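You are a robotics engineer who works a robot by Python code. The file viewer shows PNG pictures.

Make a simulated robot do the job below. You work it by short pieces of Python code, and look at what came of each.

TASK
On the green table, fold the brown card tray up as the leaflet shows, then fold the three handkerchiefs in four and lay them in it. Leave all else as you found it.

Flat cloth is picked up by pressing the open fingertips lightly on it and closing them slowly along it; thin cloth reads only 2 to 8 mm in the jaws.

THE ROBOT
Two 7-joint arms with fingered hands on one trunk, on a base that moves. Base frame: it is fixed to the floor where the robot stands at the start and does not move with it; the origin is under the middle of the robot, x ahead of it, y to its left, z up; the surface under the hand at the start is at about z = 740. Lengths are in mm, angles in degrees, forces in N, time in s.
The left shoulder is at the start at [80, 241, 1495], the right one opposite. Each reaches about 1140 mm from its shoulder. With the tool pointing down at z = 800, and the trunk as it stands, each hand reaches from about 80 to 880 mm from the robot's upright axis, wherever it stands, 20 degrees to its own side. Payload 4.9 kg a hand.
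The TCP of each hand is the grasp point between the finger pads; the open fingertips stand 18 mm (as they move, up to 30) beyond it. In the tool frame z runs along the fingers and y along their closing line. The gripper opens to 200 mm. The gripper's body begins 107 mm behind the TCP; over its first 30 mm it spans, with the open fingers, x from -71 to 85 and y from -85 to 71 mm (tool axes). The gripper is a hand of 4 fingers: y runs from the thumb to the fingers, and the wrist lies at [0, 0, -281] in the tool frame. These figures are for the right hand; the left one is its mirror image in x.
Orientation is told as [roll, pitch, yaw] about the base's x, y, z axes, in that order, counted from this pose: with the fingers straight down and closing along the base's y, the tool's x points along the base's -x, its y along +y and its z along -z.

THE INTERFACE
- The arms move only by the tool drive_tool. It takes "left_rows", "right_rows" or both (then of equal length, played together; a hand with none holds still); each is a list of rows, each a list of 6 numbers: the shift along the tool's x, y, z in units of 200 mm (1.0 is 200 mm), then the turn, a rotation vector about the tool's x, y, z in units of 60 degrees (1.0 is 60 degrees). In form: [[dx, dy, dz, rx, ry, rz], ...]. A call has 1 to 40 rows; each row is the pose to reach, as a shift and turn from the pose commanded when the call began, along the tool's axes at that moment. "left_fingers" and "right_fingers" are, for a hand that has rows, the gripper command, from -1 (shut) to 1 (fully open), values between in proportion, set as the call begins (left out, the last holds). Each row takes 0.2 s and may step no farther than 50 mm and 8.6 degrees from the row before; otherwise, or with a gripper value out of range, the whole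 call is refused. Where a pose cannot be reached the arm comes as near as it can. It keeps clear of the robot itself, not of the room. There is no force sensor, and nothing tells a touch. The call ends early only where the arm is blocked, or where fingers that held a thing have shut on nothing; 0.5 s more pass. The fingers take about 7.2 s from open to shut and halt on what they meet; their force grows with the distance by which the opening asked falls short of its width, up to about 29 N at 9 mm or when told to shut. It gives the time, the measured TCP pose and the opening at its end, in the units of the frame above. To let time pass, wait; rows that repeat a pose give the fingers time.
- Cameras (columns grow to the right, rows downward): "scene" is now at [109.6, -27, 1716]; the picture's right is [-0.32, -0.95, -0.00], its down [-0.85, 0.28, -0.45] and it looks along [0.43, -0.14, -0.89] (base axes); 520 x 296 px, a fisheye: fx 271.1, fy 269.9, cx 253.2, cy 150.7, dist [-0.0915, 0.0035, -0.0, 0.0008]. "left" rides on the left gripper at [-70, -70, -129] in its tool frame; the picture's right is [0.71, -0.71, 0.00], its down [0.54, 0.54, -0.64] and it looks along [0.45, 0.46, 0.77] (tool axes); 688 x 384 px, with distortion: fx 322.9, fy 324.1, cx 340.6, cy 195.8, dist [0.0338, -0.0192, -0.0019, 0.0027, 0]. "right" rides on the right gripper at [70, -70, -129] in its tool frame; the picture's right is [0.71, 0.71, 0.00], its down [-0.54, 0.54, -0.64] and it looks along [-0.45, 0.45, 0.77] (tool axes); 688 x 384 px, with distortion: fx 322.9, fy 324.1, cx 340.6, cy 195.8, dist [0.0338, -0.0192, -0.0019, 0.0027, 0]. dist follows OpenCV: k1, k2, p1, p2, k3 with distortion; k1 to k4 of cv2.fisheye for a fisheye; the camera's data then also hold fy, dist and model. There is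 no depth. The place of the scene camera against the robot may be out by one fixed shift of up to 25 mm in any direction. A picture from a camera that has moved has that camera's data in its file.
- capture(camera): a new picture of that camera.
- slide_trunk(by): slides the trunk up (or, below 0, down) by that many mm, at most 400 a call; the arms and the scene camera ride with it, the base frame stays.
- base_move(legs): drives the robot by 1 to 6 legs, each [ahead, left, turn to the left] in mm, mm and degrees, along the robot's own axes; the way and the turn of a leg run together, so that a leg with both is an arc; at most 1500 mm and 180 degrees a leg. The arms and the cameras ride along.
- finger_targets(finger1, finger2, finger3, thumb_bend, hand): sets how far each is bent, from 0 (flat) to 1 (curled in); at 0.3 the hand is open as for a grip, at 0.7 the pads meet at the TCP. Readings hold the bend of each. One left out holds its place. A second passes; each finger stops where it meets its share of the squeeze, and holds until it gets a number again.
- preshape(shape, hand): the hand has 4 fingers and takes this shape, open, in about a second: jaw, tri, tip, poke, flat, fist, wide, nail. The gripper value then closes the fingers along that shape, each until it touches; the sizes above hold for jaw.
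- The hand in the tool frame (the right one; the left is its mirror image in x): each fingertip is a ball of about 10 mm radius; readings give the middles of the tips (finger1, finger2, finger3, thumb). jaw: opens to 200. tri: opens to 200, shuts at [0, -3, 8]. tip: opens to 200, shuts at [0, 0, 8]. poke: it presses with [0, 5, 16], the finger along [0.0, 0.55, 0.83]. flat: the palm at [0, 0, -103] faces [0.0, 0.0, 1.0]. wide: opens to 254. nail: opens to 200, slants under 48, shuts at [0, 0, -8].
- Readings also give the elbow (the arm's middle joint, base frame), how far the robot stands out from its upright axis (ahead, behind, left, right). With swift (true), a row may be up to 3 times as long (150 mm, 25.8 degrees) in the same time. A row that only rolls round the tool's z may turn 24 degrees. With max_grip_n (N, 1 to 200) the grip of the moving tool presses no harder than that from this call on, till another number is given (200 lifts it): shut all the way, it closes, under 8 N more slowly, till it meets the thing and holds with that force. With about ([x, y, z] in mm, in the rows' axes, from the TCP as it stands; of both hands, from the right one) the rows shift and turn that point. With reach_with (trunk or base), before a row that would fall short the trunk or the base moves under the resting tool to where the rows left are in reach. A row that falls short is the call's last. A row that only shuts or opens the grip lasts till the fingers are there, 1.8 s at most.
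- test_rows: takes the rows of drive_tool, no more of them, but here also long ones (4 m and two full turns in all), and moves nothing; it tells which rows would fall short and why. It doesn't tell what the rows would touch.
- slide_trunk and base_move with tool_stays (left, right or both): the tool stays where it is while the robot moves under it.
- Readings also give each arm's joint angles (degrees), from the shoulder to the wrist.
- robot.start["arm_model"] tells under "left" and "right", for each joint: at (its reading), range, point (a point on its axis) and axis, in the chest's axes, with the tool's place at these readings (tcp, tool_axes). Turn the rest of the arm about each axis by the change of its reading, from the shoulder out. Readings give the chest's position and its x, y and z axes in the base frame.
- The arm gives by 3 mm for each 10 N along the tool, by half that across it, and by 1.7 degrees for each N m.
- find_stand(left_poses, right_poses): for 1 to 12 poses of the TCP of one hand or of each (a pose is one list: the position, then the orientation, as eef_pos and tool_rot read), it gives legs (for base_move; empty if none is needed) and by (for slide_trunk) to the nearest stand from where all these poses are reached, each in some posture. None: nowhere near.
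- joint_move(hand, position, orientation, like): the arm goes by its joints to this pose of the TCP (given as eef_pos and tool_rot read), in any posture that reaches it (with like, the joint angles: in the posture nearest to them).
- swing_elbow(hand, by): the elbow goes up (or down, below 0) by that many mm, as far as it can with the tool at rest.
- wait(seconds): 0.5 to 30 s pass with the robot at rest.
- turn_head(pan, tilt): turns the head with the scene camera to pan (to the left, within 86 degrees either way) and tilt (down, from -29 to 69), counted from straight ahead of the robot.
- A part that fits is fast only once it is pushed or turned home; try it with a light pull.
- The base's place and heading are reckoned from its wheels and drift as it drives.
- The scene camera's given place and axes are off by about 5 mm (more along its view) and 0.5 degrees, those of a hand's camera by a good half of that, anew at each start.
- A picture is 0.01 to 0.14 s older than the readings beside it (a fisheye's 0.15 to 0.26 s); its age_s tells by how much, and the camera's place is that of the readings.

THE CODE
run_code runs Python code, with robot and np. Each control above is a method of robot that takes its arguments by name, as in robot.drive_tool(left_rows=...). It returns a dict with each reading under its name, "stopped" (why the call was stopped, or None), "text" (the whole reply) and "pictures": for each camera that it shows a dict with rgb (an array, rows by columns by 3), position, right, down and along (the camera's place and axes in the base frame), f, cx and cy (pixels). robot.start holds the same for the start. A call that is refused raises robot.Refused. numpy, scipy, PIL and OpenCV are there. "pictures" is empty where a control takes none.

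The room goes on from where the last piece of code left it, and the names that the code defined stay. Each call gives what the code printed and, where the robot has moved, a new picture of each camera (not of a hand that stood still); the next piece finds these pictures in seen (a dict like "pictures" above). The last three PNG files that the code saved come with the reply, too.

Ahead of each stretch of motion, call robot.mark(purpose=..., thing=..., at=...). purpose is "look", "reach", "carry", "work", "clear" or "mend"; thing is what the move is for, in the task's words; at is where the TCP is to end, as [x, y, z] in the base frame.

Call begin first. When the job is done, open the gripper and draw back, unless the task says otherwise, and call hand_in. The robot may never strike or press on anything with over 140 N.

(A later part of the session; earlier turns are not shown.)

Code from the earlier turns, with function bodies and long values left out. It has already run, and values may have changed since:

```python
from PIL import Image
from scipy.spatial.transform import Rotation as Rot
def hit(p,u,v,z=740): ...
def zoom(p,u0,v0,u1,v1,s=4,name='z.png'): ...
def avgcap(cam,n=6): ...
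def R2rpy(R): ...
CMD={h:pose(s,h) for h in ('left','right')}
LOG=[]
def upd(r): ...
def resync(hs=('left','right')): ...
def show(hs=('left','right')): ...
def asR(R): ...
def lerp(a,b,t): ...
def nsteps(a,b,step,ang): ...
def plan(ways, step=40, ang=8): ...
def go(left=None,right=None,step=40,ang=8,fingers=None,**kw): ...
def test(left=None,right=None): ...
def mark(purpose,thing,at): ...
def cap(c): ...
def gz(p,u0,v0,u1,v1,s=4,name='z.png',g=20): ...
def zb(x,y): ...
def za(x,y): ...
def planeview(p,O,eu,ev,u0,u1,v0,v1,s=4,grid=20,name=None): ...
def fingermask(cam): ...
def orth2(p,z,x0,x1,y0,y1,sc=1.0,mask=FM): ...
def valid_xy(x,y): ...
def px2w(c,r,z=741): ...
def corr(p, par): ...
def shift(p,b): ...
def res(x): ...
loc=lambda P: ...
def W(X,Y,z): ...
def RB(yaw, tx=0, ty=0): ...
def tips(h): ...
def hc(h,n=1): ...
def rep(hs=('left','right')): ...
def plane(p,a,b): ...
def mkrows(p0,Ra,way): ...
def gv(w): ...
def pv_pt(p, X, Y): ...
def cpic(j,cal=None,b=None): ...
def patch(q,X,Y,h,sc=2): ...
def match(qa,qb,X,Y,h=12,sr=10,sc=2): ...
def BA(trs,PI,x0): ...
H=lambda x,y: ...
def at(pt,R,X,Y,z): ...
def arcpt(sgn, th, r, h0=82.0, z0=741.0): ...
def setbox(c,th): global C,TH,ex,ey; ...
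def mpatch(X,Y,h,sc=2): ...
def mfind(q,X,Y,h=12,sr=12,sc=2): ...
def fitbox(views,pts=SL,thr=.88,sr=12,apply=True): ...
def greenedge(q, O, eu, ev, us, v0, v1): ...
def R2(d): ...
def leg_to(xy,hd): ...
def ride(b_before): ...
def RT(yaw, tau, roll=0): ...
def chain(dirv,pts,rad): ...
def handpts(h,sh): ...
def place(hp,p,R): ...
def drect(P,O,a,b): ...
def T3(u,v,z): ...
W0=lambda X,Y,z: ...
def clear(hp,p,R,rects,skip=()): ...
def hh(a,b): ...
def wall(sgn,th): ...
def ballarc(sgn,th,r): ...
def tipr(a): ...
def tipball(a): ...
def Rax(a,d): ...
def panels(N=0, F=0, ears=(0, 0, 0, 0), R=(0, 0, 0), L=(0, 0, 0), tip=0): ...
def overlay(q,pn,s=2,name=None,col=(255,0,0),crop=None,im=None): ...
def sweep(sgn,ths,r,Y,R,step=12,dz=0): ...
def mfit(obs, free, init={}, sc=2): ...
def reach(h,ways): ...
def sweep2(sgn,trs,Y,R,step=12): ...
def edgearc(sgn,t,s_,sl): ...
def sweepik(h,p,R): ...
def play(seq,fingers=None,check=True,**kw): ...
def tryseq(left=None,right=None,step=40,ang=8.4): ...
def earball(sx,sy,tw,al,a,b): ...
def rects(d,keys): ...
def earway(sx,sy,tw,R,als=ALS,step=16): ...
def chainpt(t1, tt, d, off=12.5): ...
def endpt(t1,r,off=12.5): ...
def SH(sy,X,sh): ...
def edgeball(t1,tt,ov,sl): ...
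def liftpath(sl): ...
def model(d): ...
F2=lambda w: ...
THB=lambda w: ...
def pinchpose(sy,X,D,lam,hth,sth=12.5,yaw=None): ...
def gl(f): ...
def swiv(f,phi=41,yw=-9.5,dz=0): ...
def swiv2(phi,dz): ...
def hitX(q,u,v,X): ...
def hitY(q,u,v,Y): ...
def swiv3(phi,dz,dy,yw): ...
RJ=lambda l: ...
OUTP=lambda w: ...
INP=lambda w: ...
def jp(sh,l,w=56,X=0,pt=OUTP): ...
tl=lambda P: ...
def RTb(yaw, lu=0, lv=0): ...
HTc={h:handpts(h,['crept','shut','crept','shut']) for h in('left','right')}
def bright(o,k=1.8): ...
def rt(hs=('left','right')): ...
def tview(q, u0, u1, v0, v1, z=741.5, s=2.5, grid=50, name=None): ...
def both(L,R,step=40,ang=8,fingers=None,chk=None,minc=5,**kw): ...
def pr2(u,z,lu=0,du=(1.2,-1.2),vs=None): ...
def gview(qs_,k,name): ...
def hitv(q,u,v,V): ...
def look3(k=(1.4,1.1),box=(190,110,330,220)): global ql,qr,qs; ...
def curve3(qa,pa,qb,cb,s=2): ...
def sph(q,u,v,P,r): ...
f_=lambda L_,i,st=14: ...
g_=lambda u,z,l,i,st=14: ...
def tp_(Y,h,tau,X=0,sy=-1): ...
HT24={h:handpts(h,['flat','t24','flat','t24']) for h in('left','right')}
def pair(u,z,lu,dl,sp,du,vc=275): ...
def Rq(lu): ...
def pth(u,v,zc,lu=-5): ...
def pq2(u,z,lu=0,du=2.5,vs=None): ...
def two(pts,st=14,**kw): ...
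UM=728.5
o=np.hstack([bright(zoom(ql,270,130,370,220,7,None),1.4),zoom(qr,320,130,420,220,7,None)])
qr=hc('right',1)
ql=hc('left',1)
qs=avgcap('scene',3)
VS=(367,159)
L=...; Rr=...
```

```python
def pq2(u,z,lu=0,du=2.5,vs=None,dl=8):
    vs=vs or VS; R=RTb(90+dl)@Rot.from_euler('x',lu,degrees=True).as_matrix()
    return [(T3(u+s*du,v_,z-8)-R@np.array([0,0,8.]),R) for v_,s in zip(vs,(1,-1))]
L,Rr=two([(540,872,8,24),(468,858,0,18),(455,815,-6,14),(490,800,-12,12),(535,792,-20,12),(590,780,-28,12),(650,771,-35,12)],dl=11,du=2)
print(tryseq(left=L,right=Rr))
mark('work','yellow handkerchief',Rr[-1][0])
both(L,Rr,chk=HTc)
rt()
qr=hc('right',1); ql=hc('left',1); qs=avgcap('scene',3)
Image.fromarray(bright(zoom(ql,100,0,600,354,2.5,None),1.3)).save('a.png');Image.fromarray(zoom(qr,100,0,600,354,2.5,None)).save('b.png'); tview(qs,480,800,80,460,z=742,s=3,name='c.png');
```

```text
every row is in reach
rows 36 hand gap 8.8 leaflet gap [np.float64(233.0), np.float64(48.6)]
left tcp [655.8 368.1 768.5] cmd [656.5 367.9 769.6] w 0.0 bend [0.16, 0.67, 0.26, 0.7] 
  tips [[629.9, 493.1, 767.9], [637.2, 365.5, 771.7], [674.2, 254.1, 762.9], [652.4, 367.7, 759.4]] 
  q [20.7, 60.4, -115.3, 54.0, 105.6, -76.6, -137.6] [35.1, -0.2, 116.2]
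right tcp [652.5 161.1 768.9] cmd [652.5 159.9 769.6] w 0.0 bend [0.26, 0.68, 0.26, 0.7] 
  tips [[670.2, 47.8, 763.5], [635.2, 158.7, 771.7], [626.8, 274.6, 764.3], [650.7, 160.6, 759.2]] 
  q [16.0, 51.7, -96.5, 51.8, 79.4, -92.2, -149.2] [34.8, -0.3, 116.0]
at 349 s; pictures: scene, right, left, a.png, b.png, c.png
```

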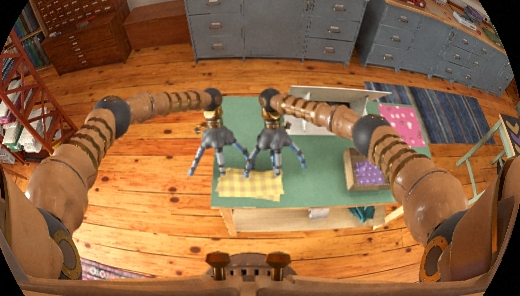

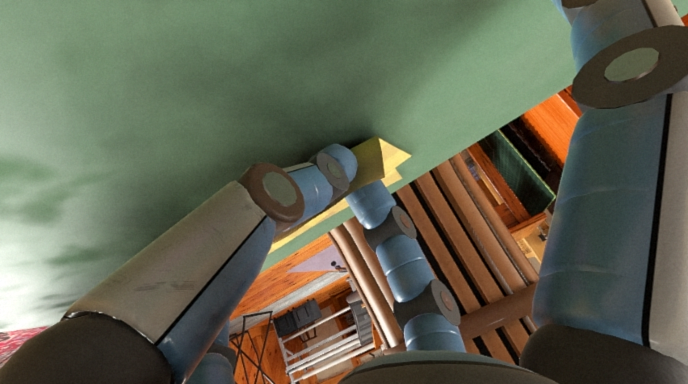

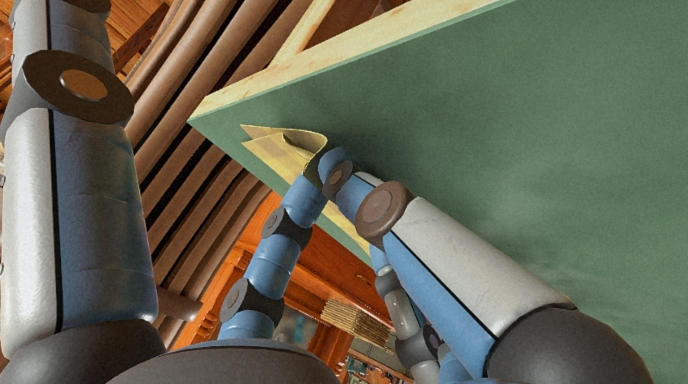

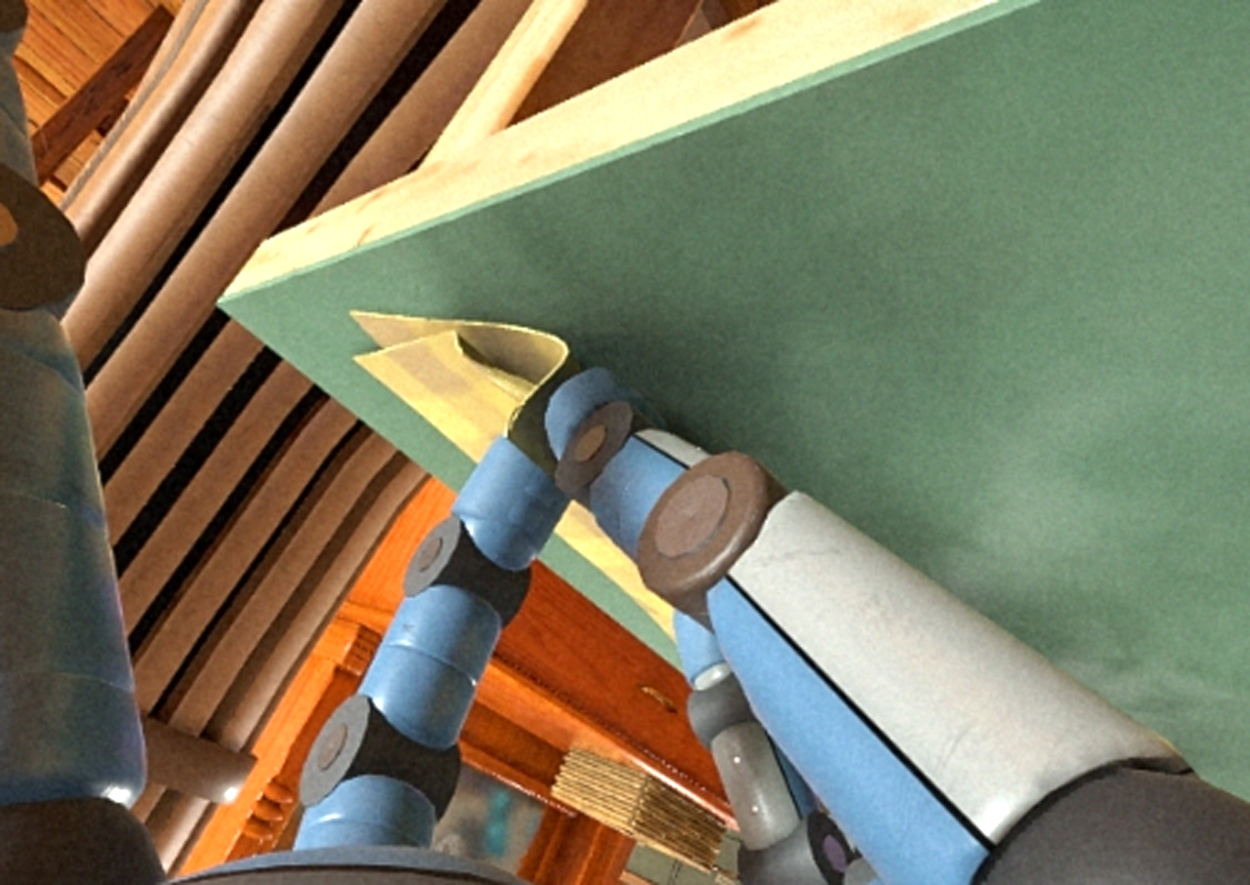

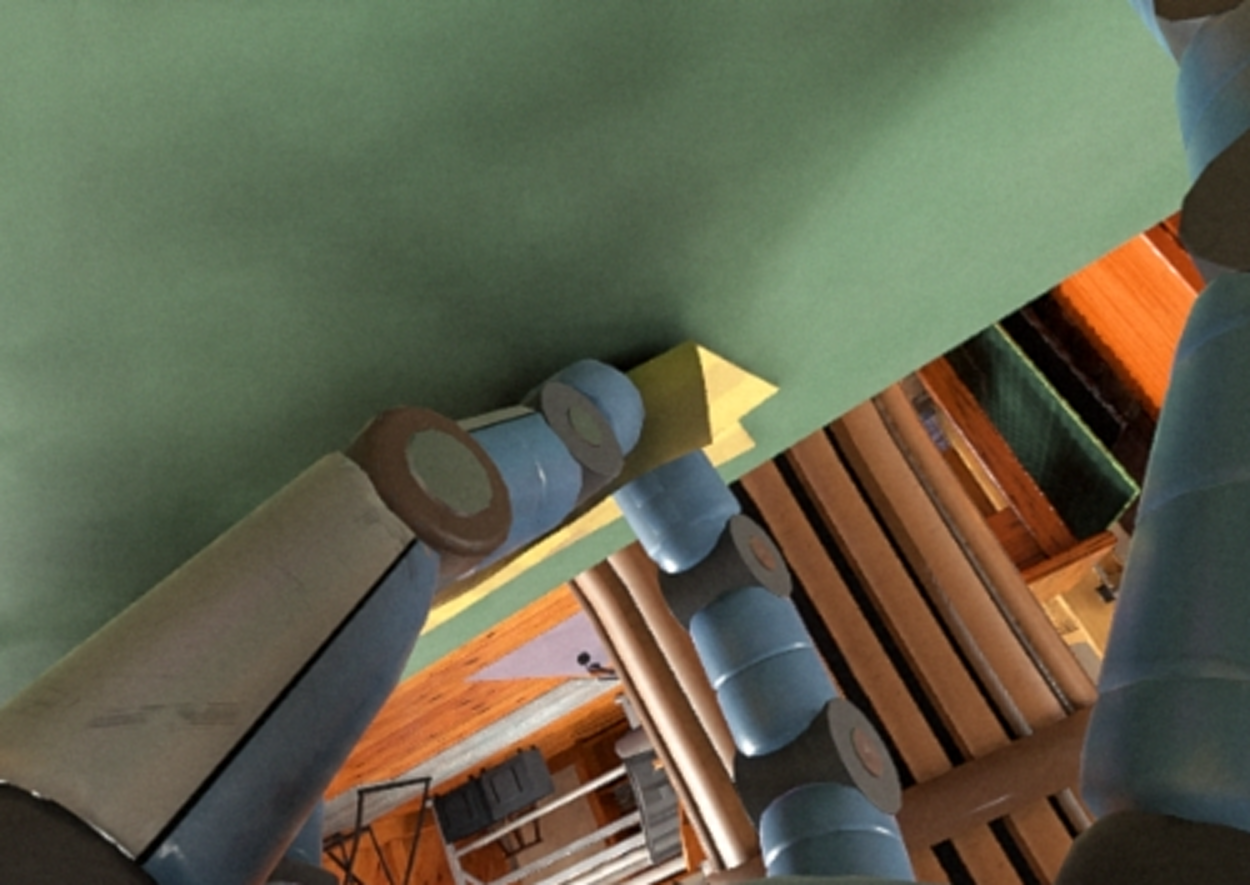

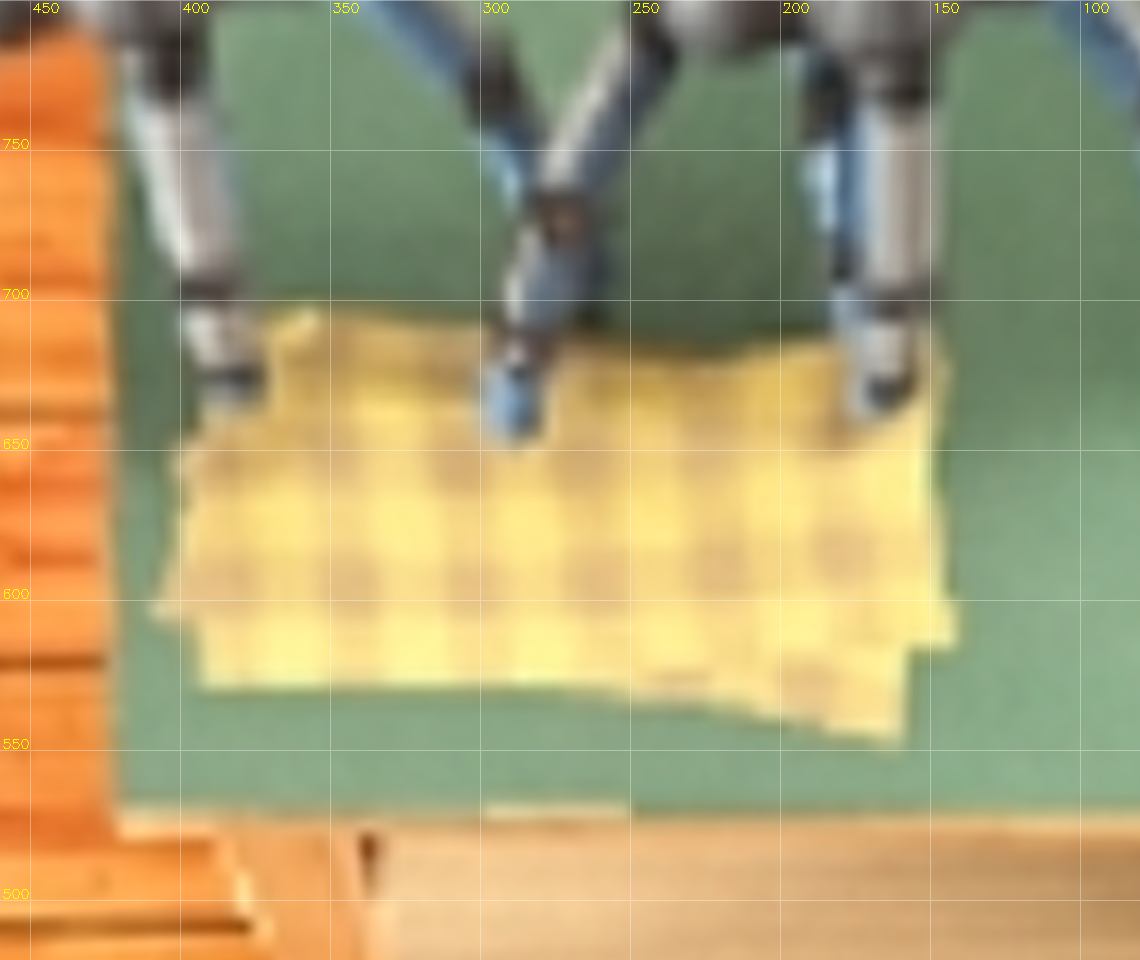

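```python
qr=hc('right',4); ql=hc('left',4)
o1=bright(zoom(ql,225,105,385,265,7,None),1.4); Image.fromarray(o1).save('a.png')
o2=zoom(qr,260,115,430,255,7,None); Image.fromarray(o2).save('b.png')
for nm,q,(x,y) in [('L1',ql,(352,312)),('L2',ql,(355,357)),('R1',qr,(778,390)),('R2',qr,(755,447))]:
    print(nm,tl(hit(q,x/2.5+100,y/2.5,742)))
zoom(avgcap('scene',8),205,155,295,210,12,'c.png');
```

```text
L1 [571.5 395.3 742. ]
L2 [549.3 379.9 742. ]
R1 [557.  131.1 742. ]
R2 [524.1 149.2 742. ]
at 349 s; pictures: a.png, b.png, c.png
```

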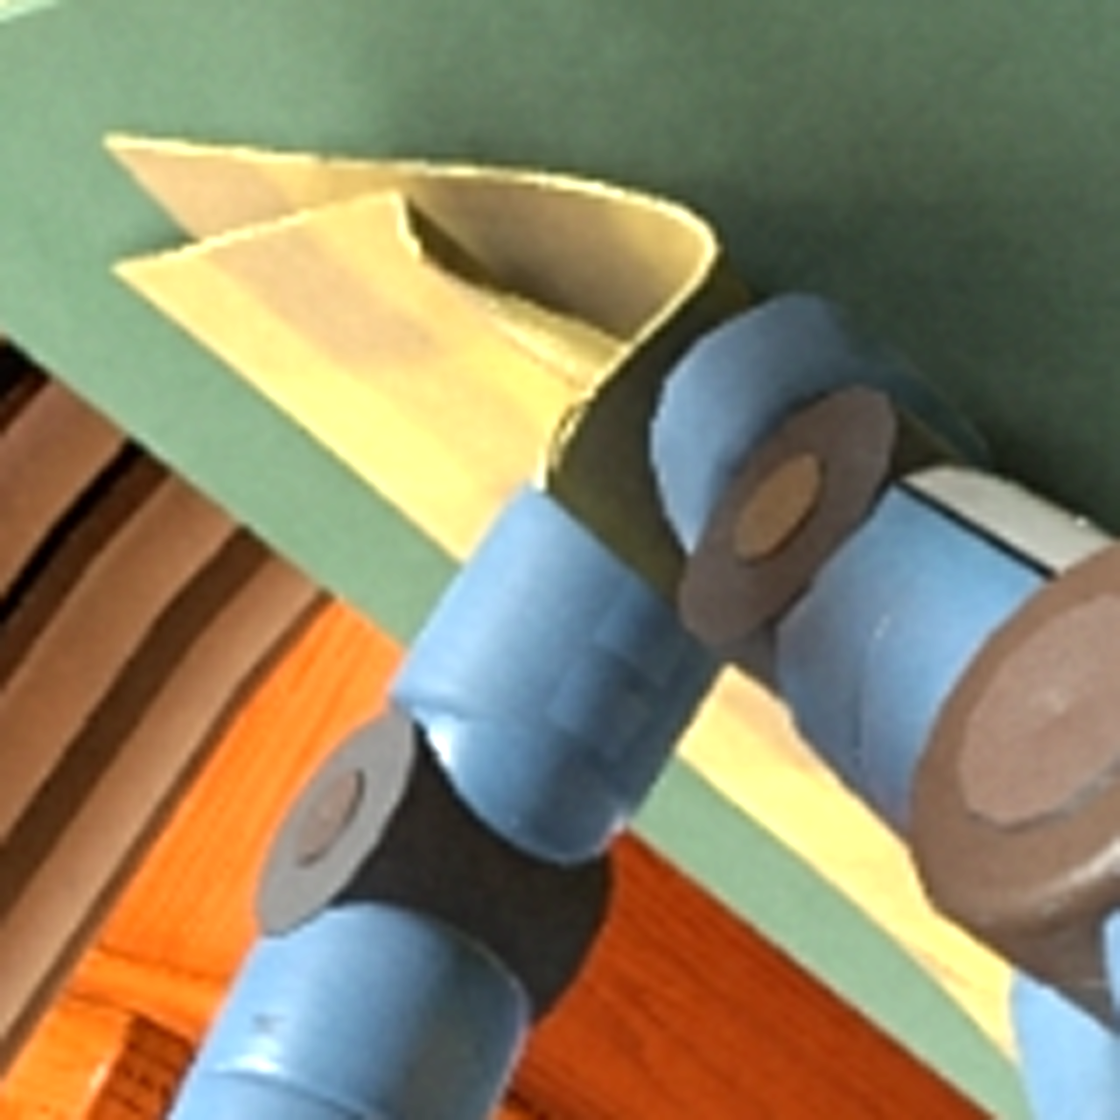

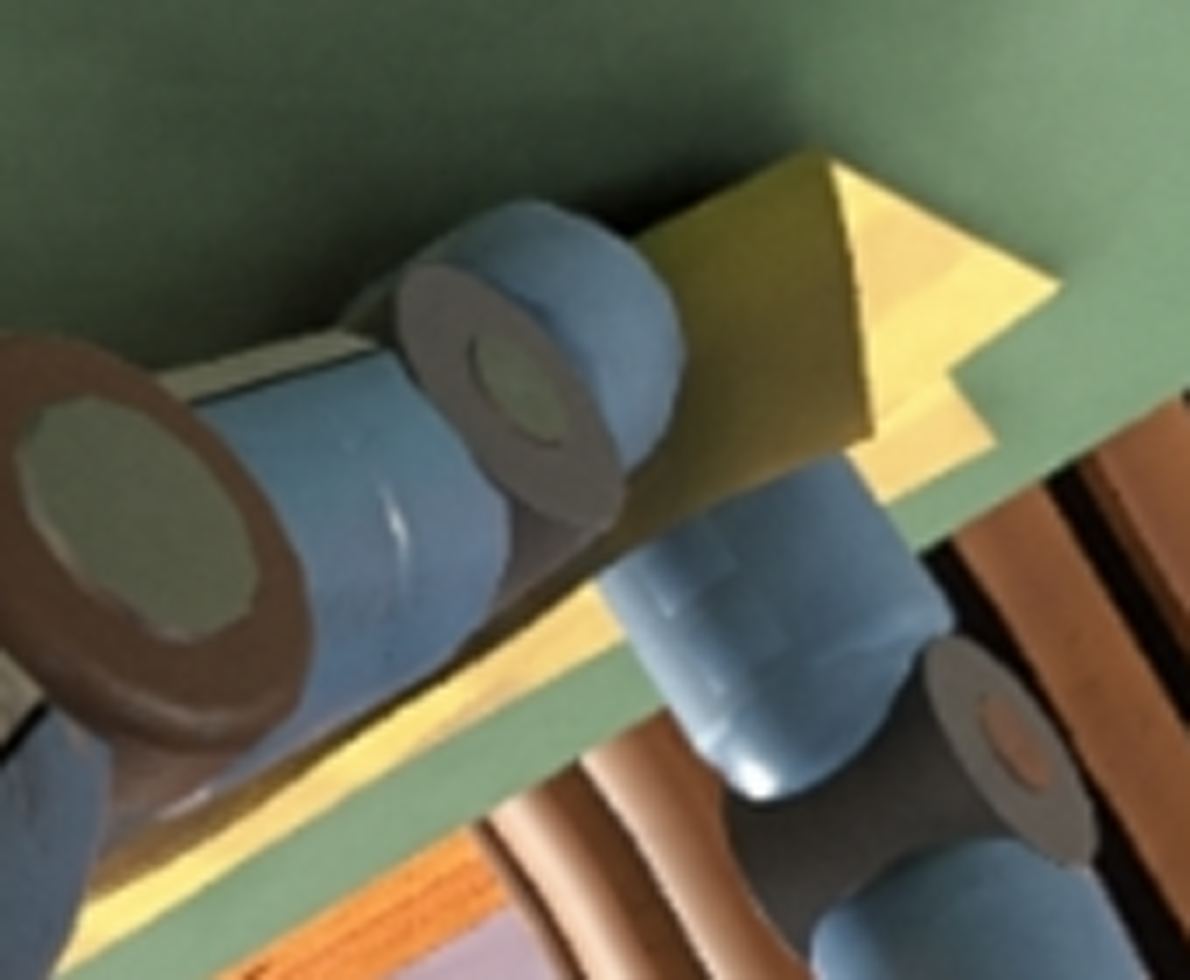

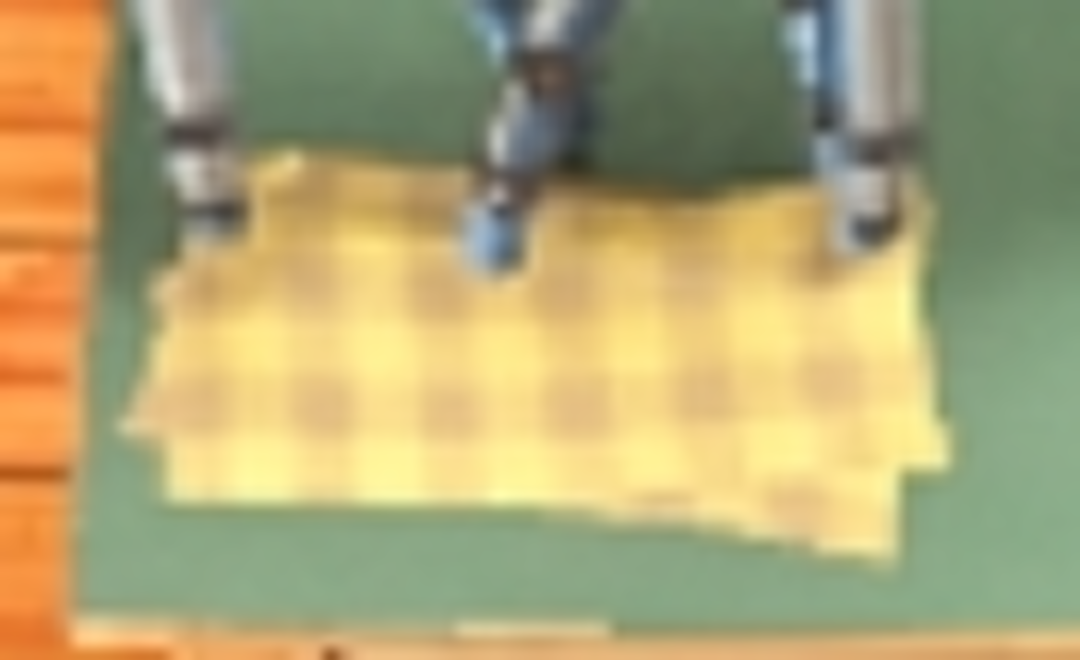

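```python
L,Rr=two([(672,771,-40,10)],dl=11,du=2)
both(L,Rr,chk=HTc)
L,Rr=two([(672,771,-40),(672,772,-40),(673,775,-40,6),(688,783,-40,8),(709,805,-34,12),(704,850,-10,22)],dl=11,du=2)
mark('clear','yellow handkerchief',Rr[-1][0])
both(L,Rr,chk=HT24,fingers={'left':gv(24),'right':gv(24)})
rt()
qr=hc('right',3); ql=hc('left',3); qs=avgcap('scene',5)
tview(ql,500,760,100,440,z=743,s=3.5,name='a.png');tview(qr,500,760,100,440,z=743,s=3.5,name='b.png'); tview(qs,520,780,110,450,z=743,s=3.5,name='c.png');
```

```text
rows 3 hand gap 8.5 leaflet gap [np.float64(242.0), np.float64(37.4)]
rows 12 hand gap 7.7 leaflet gap [np.float64(212.6), np.float64(30.2)]
Traceback (most recent call last):
  File "code169", line 5, in <module>
    both(L,Rr,chk=HT24,fingers={'left':gv(24),'right':gv(24)})
    ~~~~^^^^^^^^^^^^^^^^^^^^^^^^^^^^^^^^^^^^^^^^^^^^^^^^^^^^^^
  File "code126", line 8, in both
    return play(seq,fingers,**kw)
  File "code47", line 8, in play
    if not t.startswith('every row'): raise RuntimeError(t)
                                      ^^^^^^^^^^^^^^^^^^^^^
RuntimeError: right hand would fall short: row 5, 6 (row 5: the arm is stretched; short by 7.0 mm and 0.0 degrees; another posture of the arm reaches the last pose; with reach_with the robot looks for a place from which the rows are in reach)
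left fingertips at the last pose, as now bent (base frame): [[531.0, 654.0, 848.0], [570.0, 532.0, 844.0], [637.0, 434.0, 844.0], [587.0, 539.0, 840.0]]
right fingertips at the last pose, as now bent (base frame): [[687.0, 233.0, 843.0], [622.0, 329.0, 843.0], [586.0, 440.0, 843.0], [639.0, 337.0, 840.0]]
at 351 s; pictures: scene, right, left
```

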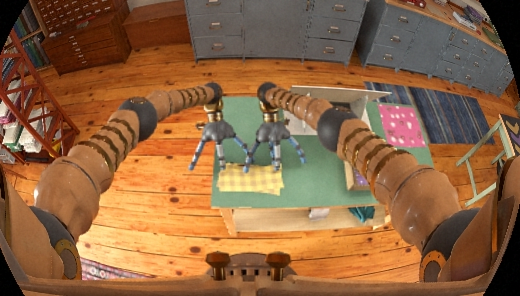

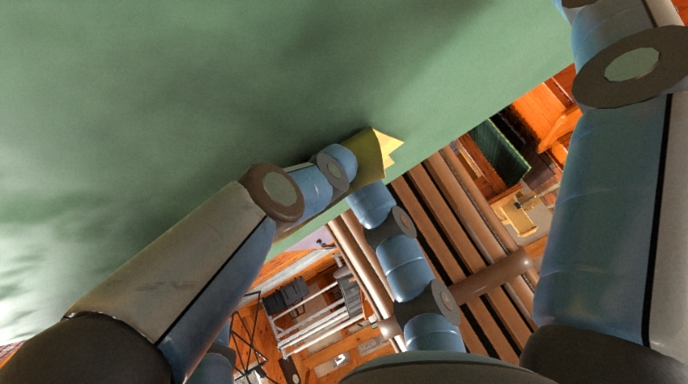

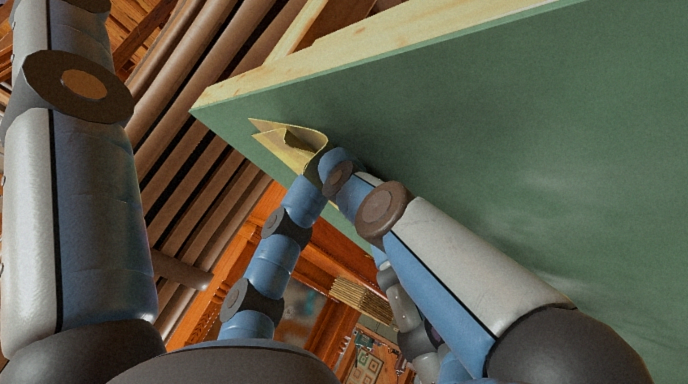

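```python
L,Rr=two([(672,771,-40),(672,772,-39),(673,775,-38,6),(688,783,-34,8),(709,803,-27,12),(704,850,-10,22)],dl=11,du=2)
print(tryseq(left=L,right=Rr))
both(L,Rr,chk=HT24,fingers={'left':gv(24),'right':gv(24)})
rt()
qr=hc('right',3); ql=hc('left',3); qs=avgcap('scene',5)
tview(ql,500,760,100,440,z=743,s=3.5,name='a.png');tview(qr,500,760,100,440,z=743,s=3.5,name='b.png'); tview(qs,520,780,110,450,z=743,s=3.5,name='c.png');
```

```text
every row is in reach
rows 12 hand gap 7.7 leaflet gap [np.float64(212.6), np.float64(30.2)]
left tcp [706.2 367.6 849.2] cmd [707.4 367.3 849.9] w 24.8 bend [0.02, 0.65, 0.0, 0.65] 
  tips [[681.0, 503.5, 854.6], [682.9, 363.2, 844.6], [736.1, 224.2, 862.9], [726.1, 372.2, 837.8]] 
  q [28.3, 76.5, -123.5, 86.1, 87.2, -58.5, -109.5] [9.9, 0.2, 116.0]
right tcp [703.3 160.  849.5] cmd [703.4 159.3 849.9] w 24.7 bend [0.0, 0.65, 0.0, 0.65] 
  tips [[733.6, 16.5, 861.4], [680.4, 155.3, 845.2], [677.3, 303.0, 862.7], [723.8, 163.4, 838.0]] 
  q [34.2, 54.6, -99.3, 85.8, 61.3, -86.7, -133.5] [9.9, -0.1, 116.2]
at 354 s; pictures: scene, right, left, a.png, b.png, c.png
```

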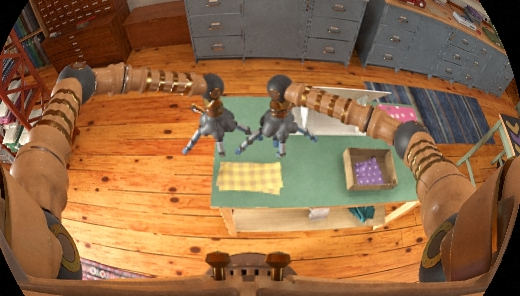

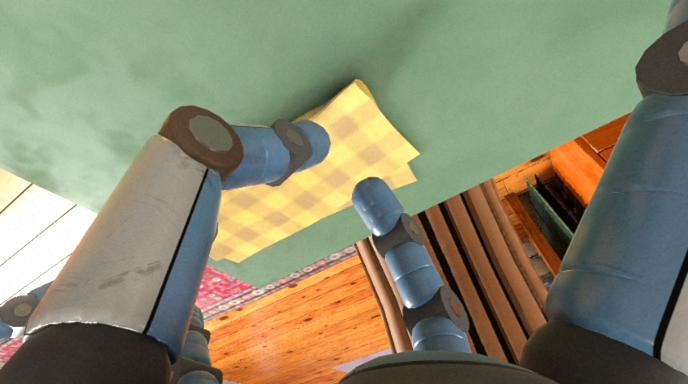

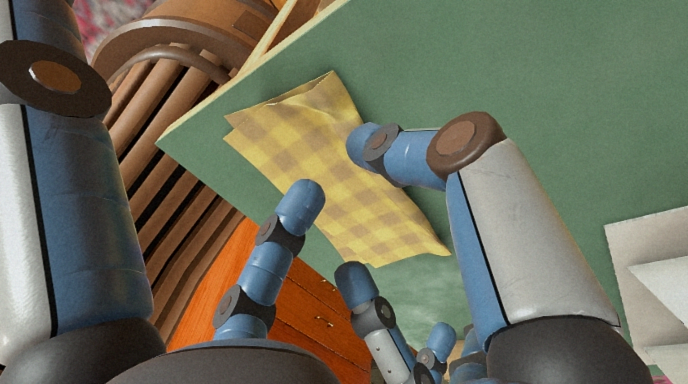

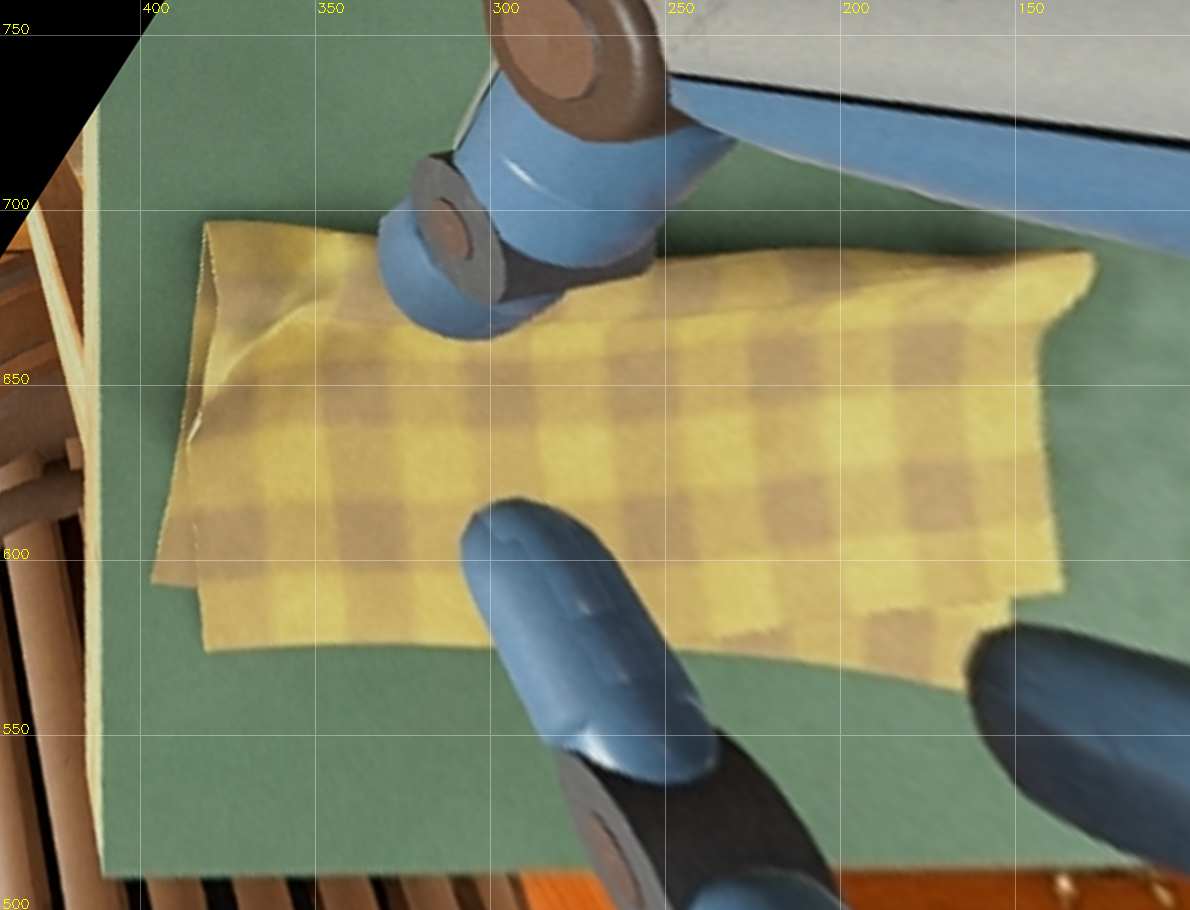

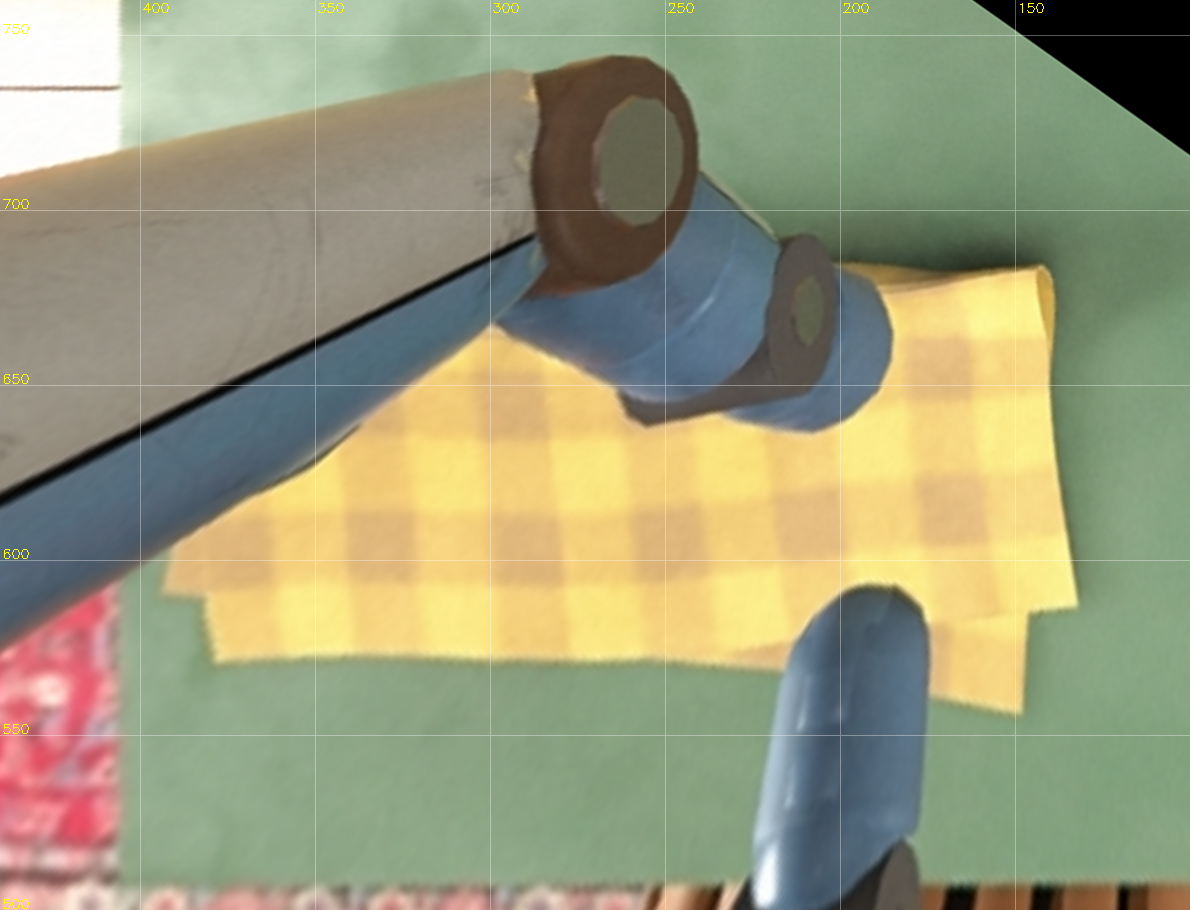

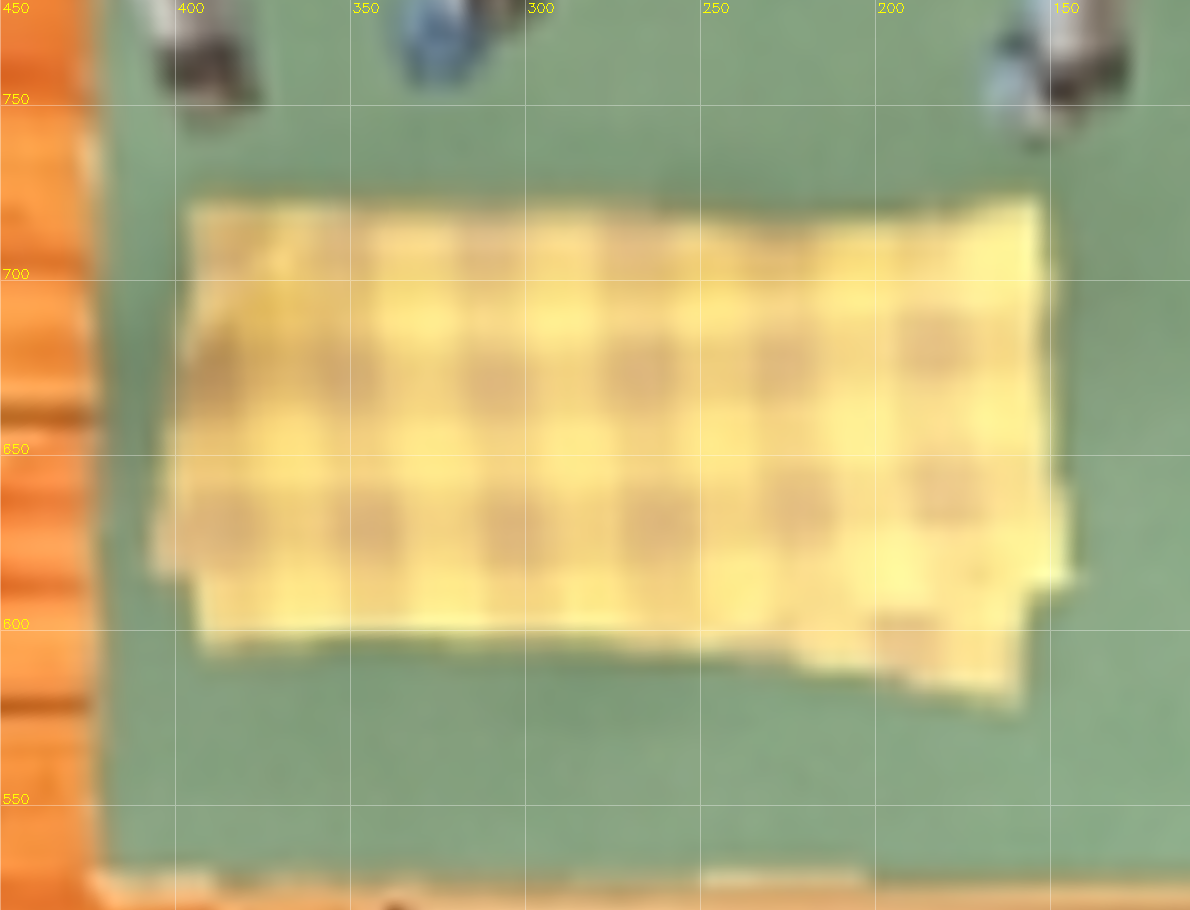

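```python
def pt24(u,v,zc,lu=-12,dl=11):
    R=RTb(90+dl)@Rot.from_euler('x',lu,degrees=True).as_matrix(); return (T3(u,v,zc)-R@np.array([0,-22,8.]),R)
Rr=[pt24(625,146,800)+(35,),pt24(596,139,768)+(22,),pt24(594,138.5,756)+(8,),pt24(594,138.5,749.8)+(4,)]
L=[CMD['left']]*len(Rr)
seq=plan({'left':L,'right':Rr}); print(min(hh(place(HT24['left'],*a),place(HT24['right'],*b))[0] for a,b in zip(seq['left'],seq['right'])))
mark('reach','yellow handkerchief',Rr[-1][0])
go(right=Rr)
rt(('right',))
qr=hc('right',2); ql=hc('left',2)
zoom(qr,220,70,460,240,5,'a.png'); tview(ql,500,760,100,440,z=743,s=3.5,name='b.png');
```

```text
34.5
right tcp [574.9 136.  763.3] cmd [574.5 134.7 762.2] w 24.8 bend [0.0, 0.65, 0.0, 0.65] 
  tips [[605.0, -7.5, 775.4], [551.8, 131.3, 759.8], [549.8, 279.2, 776.1], [592.2, 138.8, 752.8]] 
  q [46.5, 47.6, -114.6, 94.0, 52.8, -82.3, -128.5] [11.9, 0.0, 116.0]
at 356 s; pictures: scene, right, a.png, b.png
```

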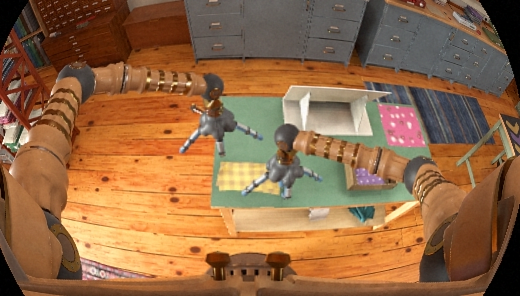

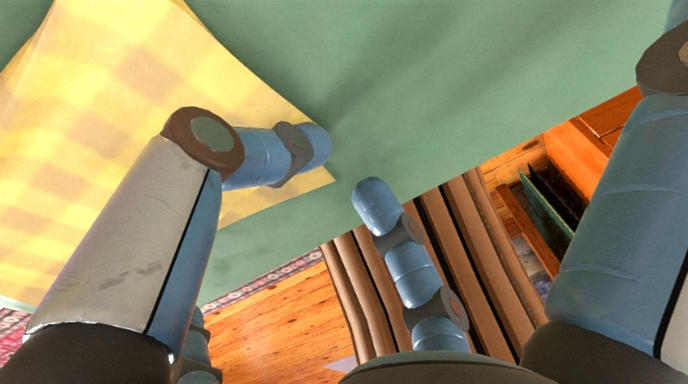

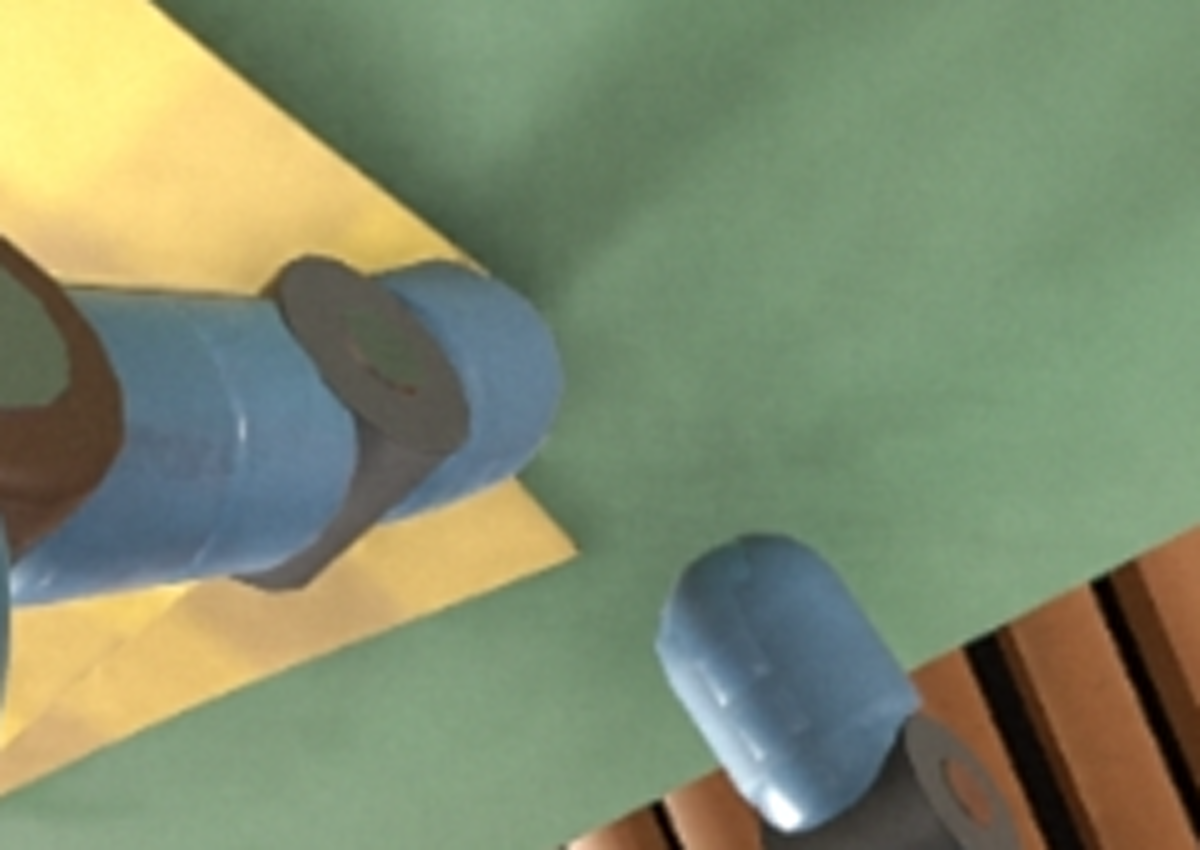

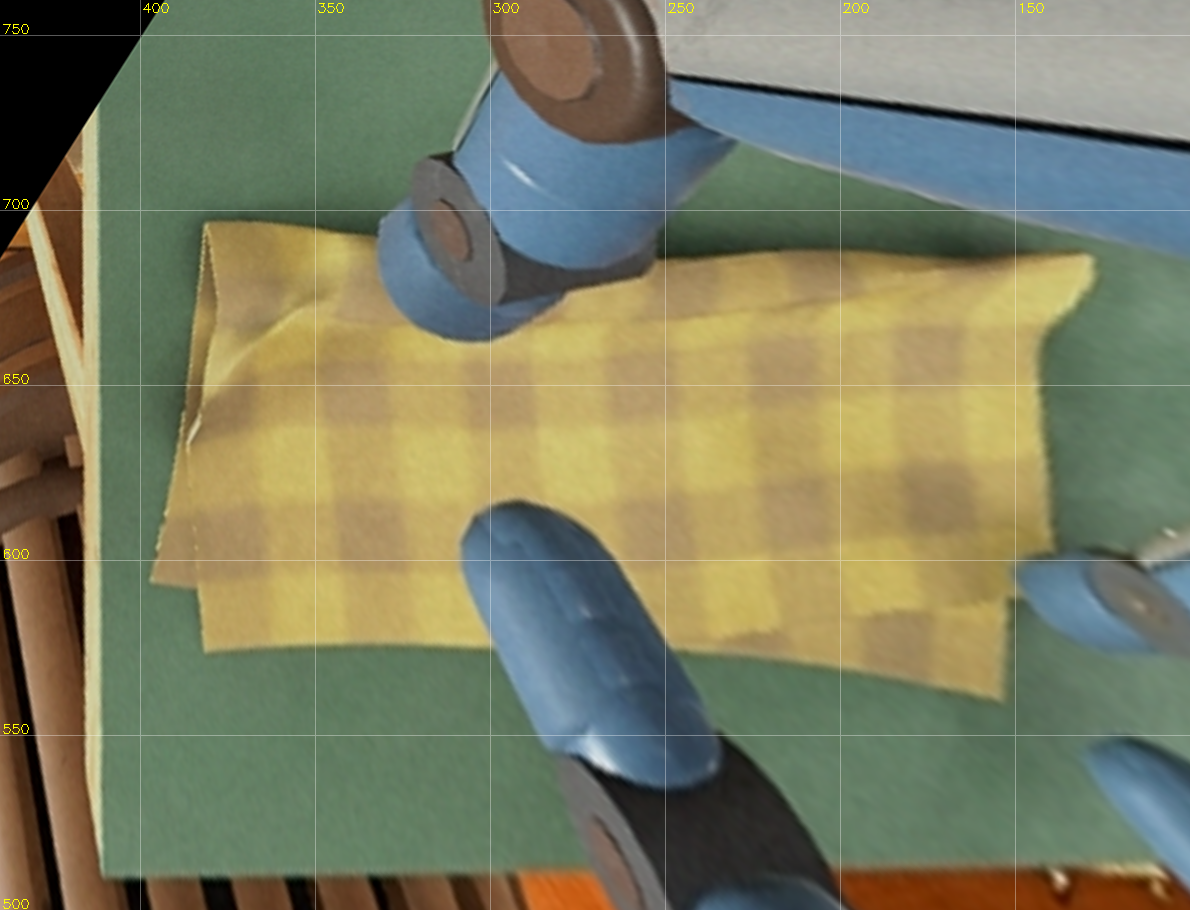

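```python
Rr=[pt24(579,140.5,749.8)+(4,)]
mark('work','yellow handkerchief',Rr[-1][0])
go(right=Rr)
rt(('right',))
qr=hc('right',2); ql=hc('left',2)
zoom(qr,220,70,460,240,5,'a.png'); tview(ql,500,760,100,440,z=743,s=3.5,name='b.png');
```

```text
right tcp [560.5 137.8 763.6] cmd [559.5 136.7 762.2] w 24.8 bend [0.0, 0.65, 0.0, 0.65] 
  tips [[590.7, -5.7, 775.7], [537.5, 133.1, 760.0], [535.4, 281.0, 776.5], [578.8, 141.3, 751.2]] 
  q [47.9, 47.4, -116.3, 96.1, 51.7, -82.4, -127.0] [11.6, 0.0, 116.0]
at 357 s; pictures: scene, right, a.png, b.png
```

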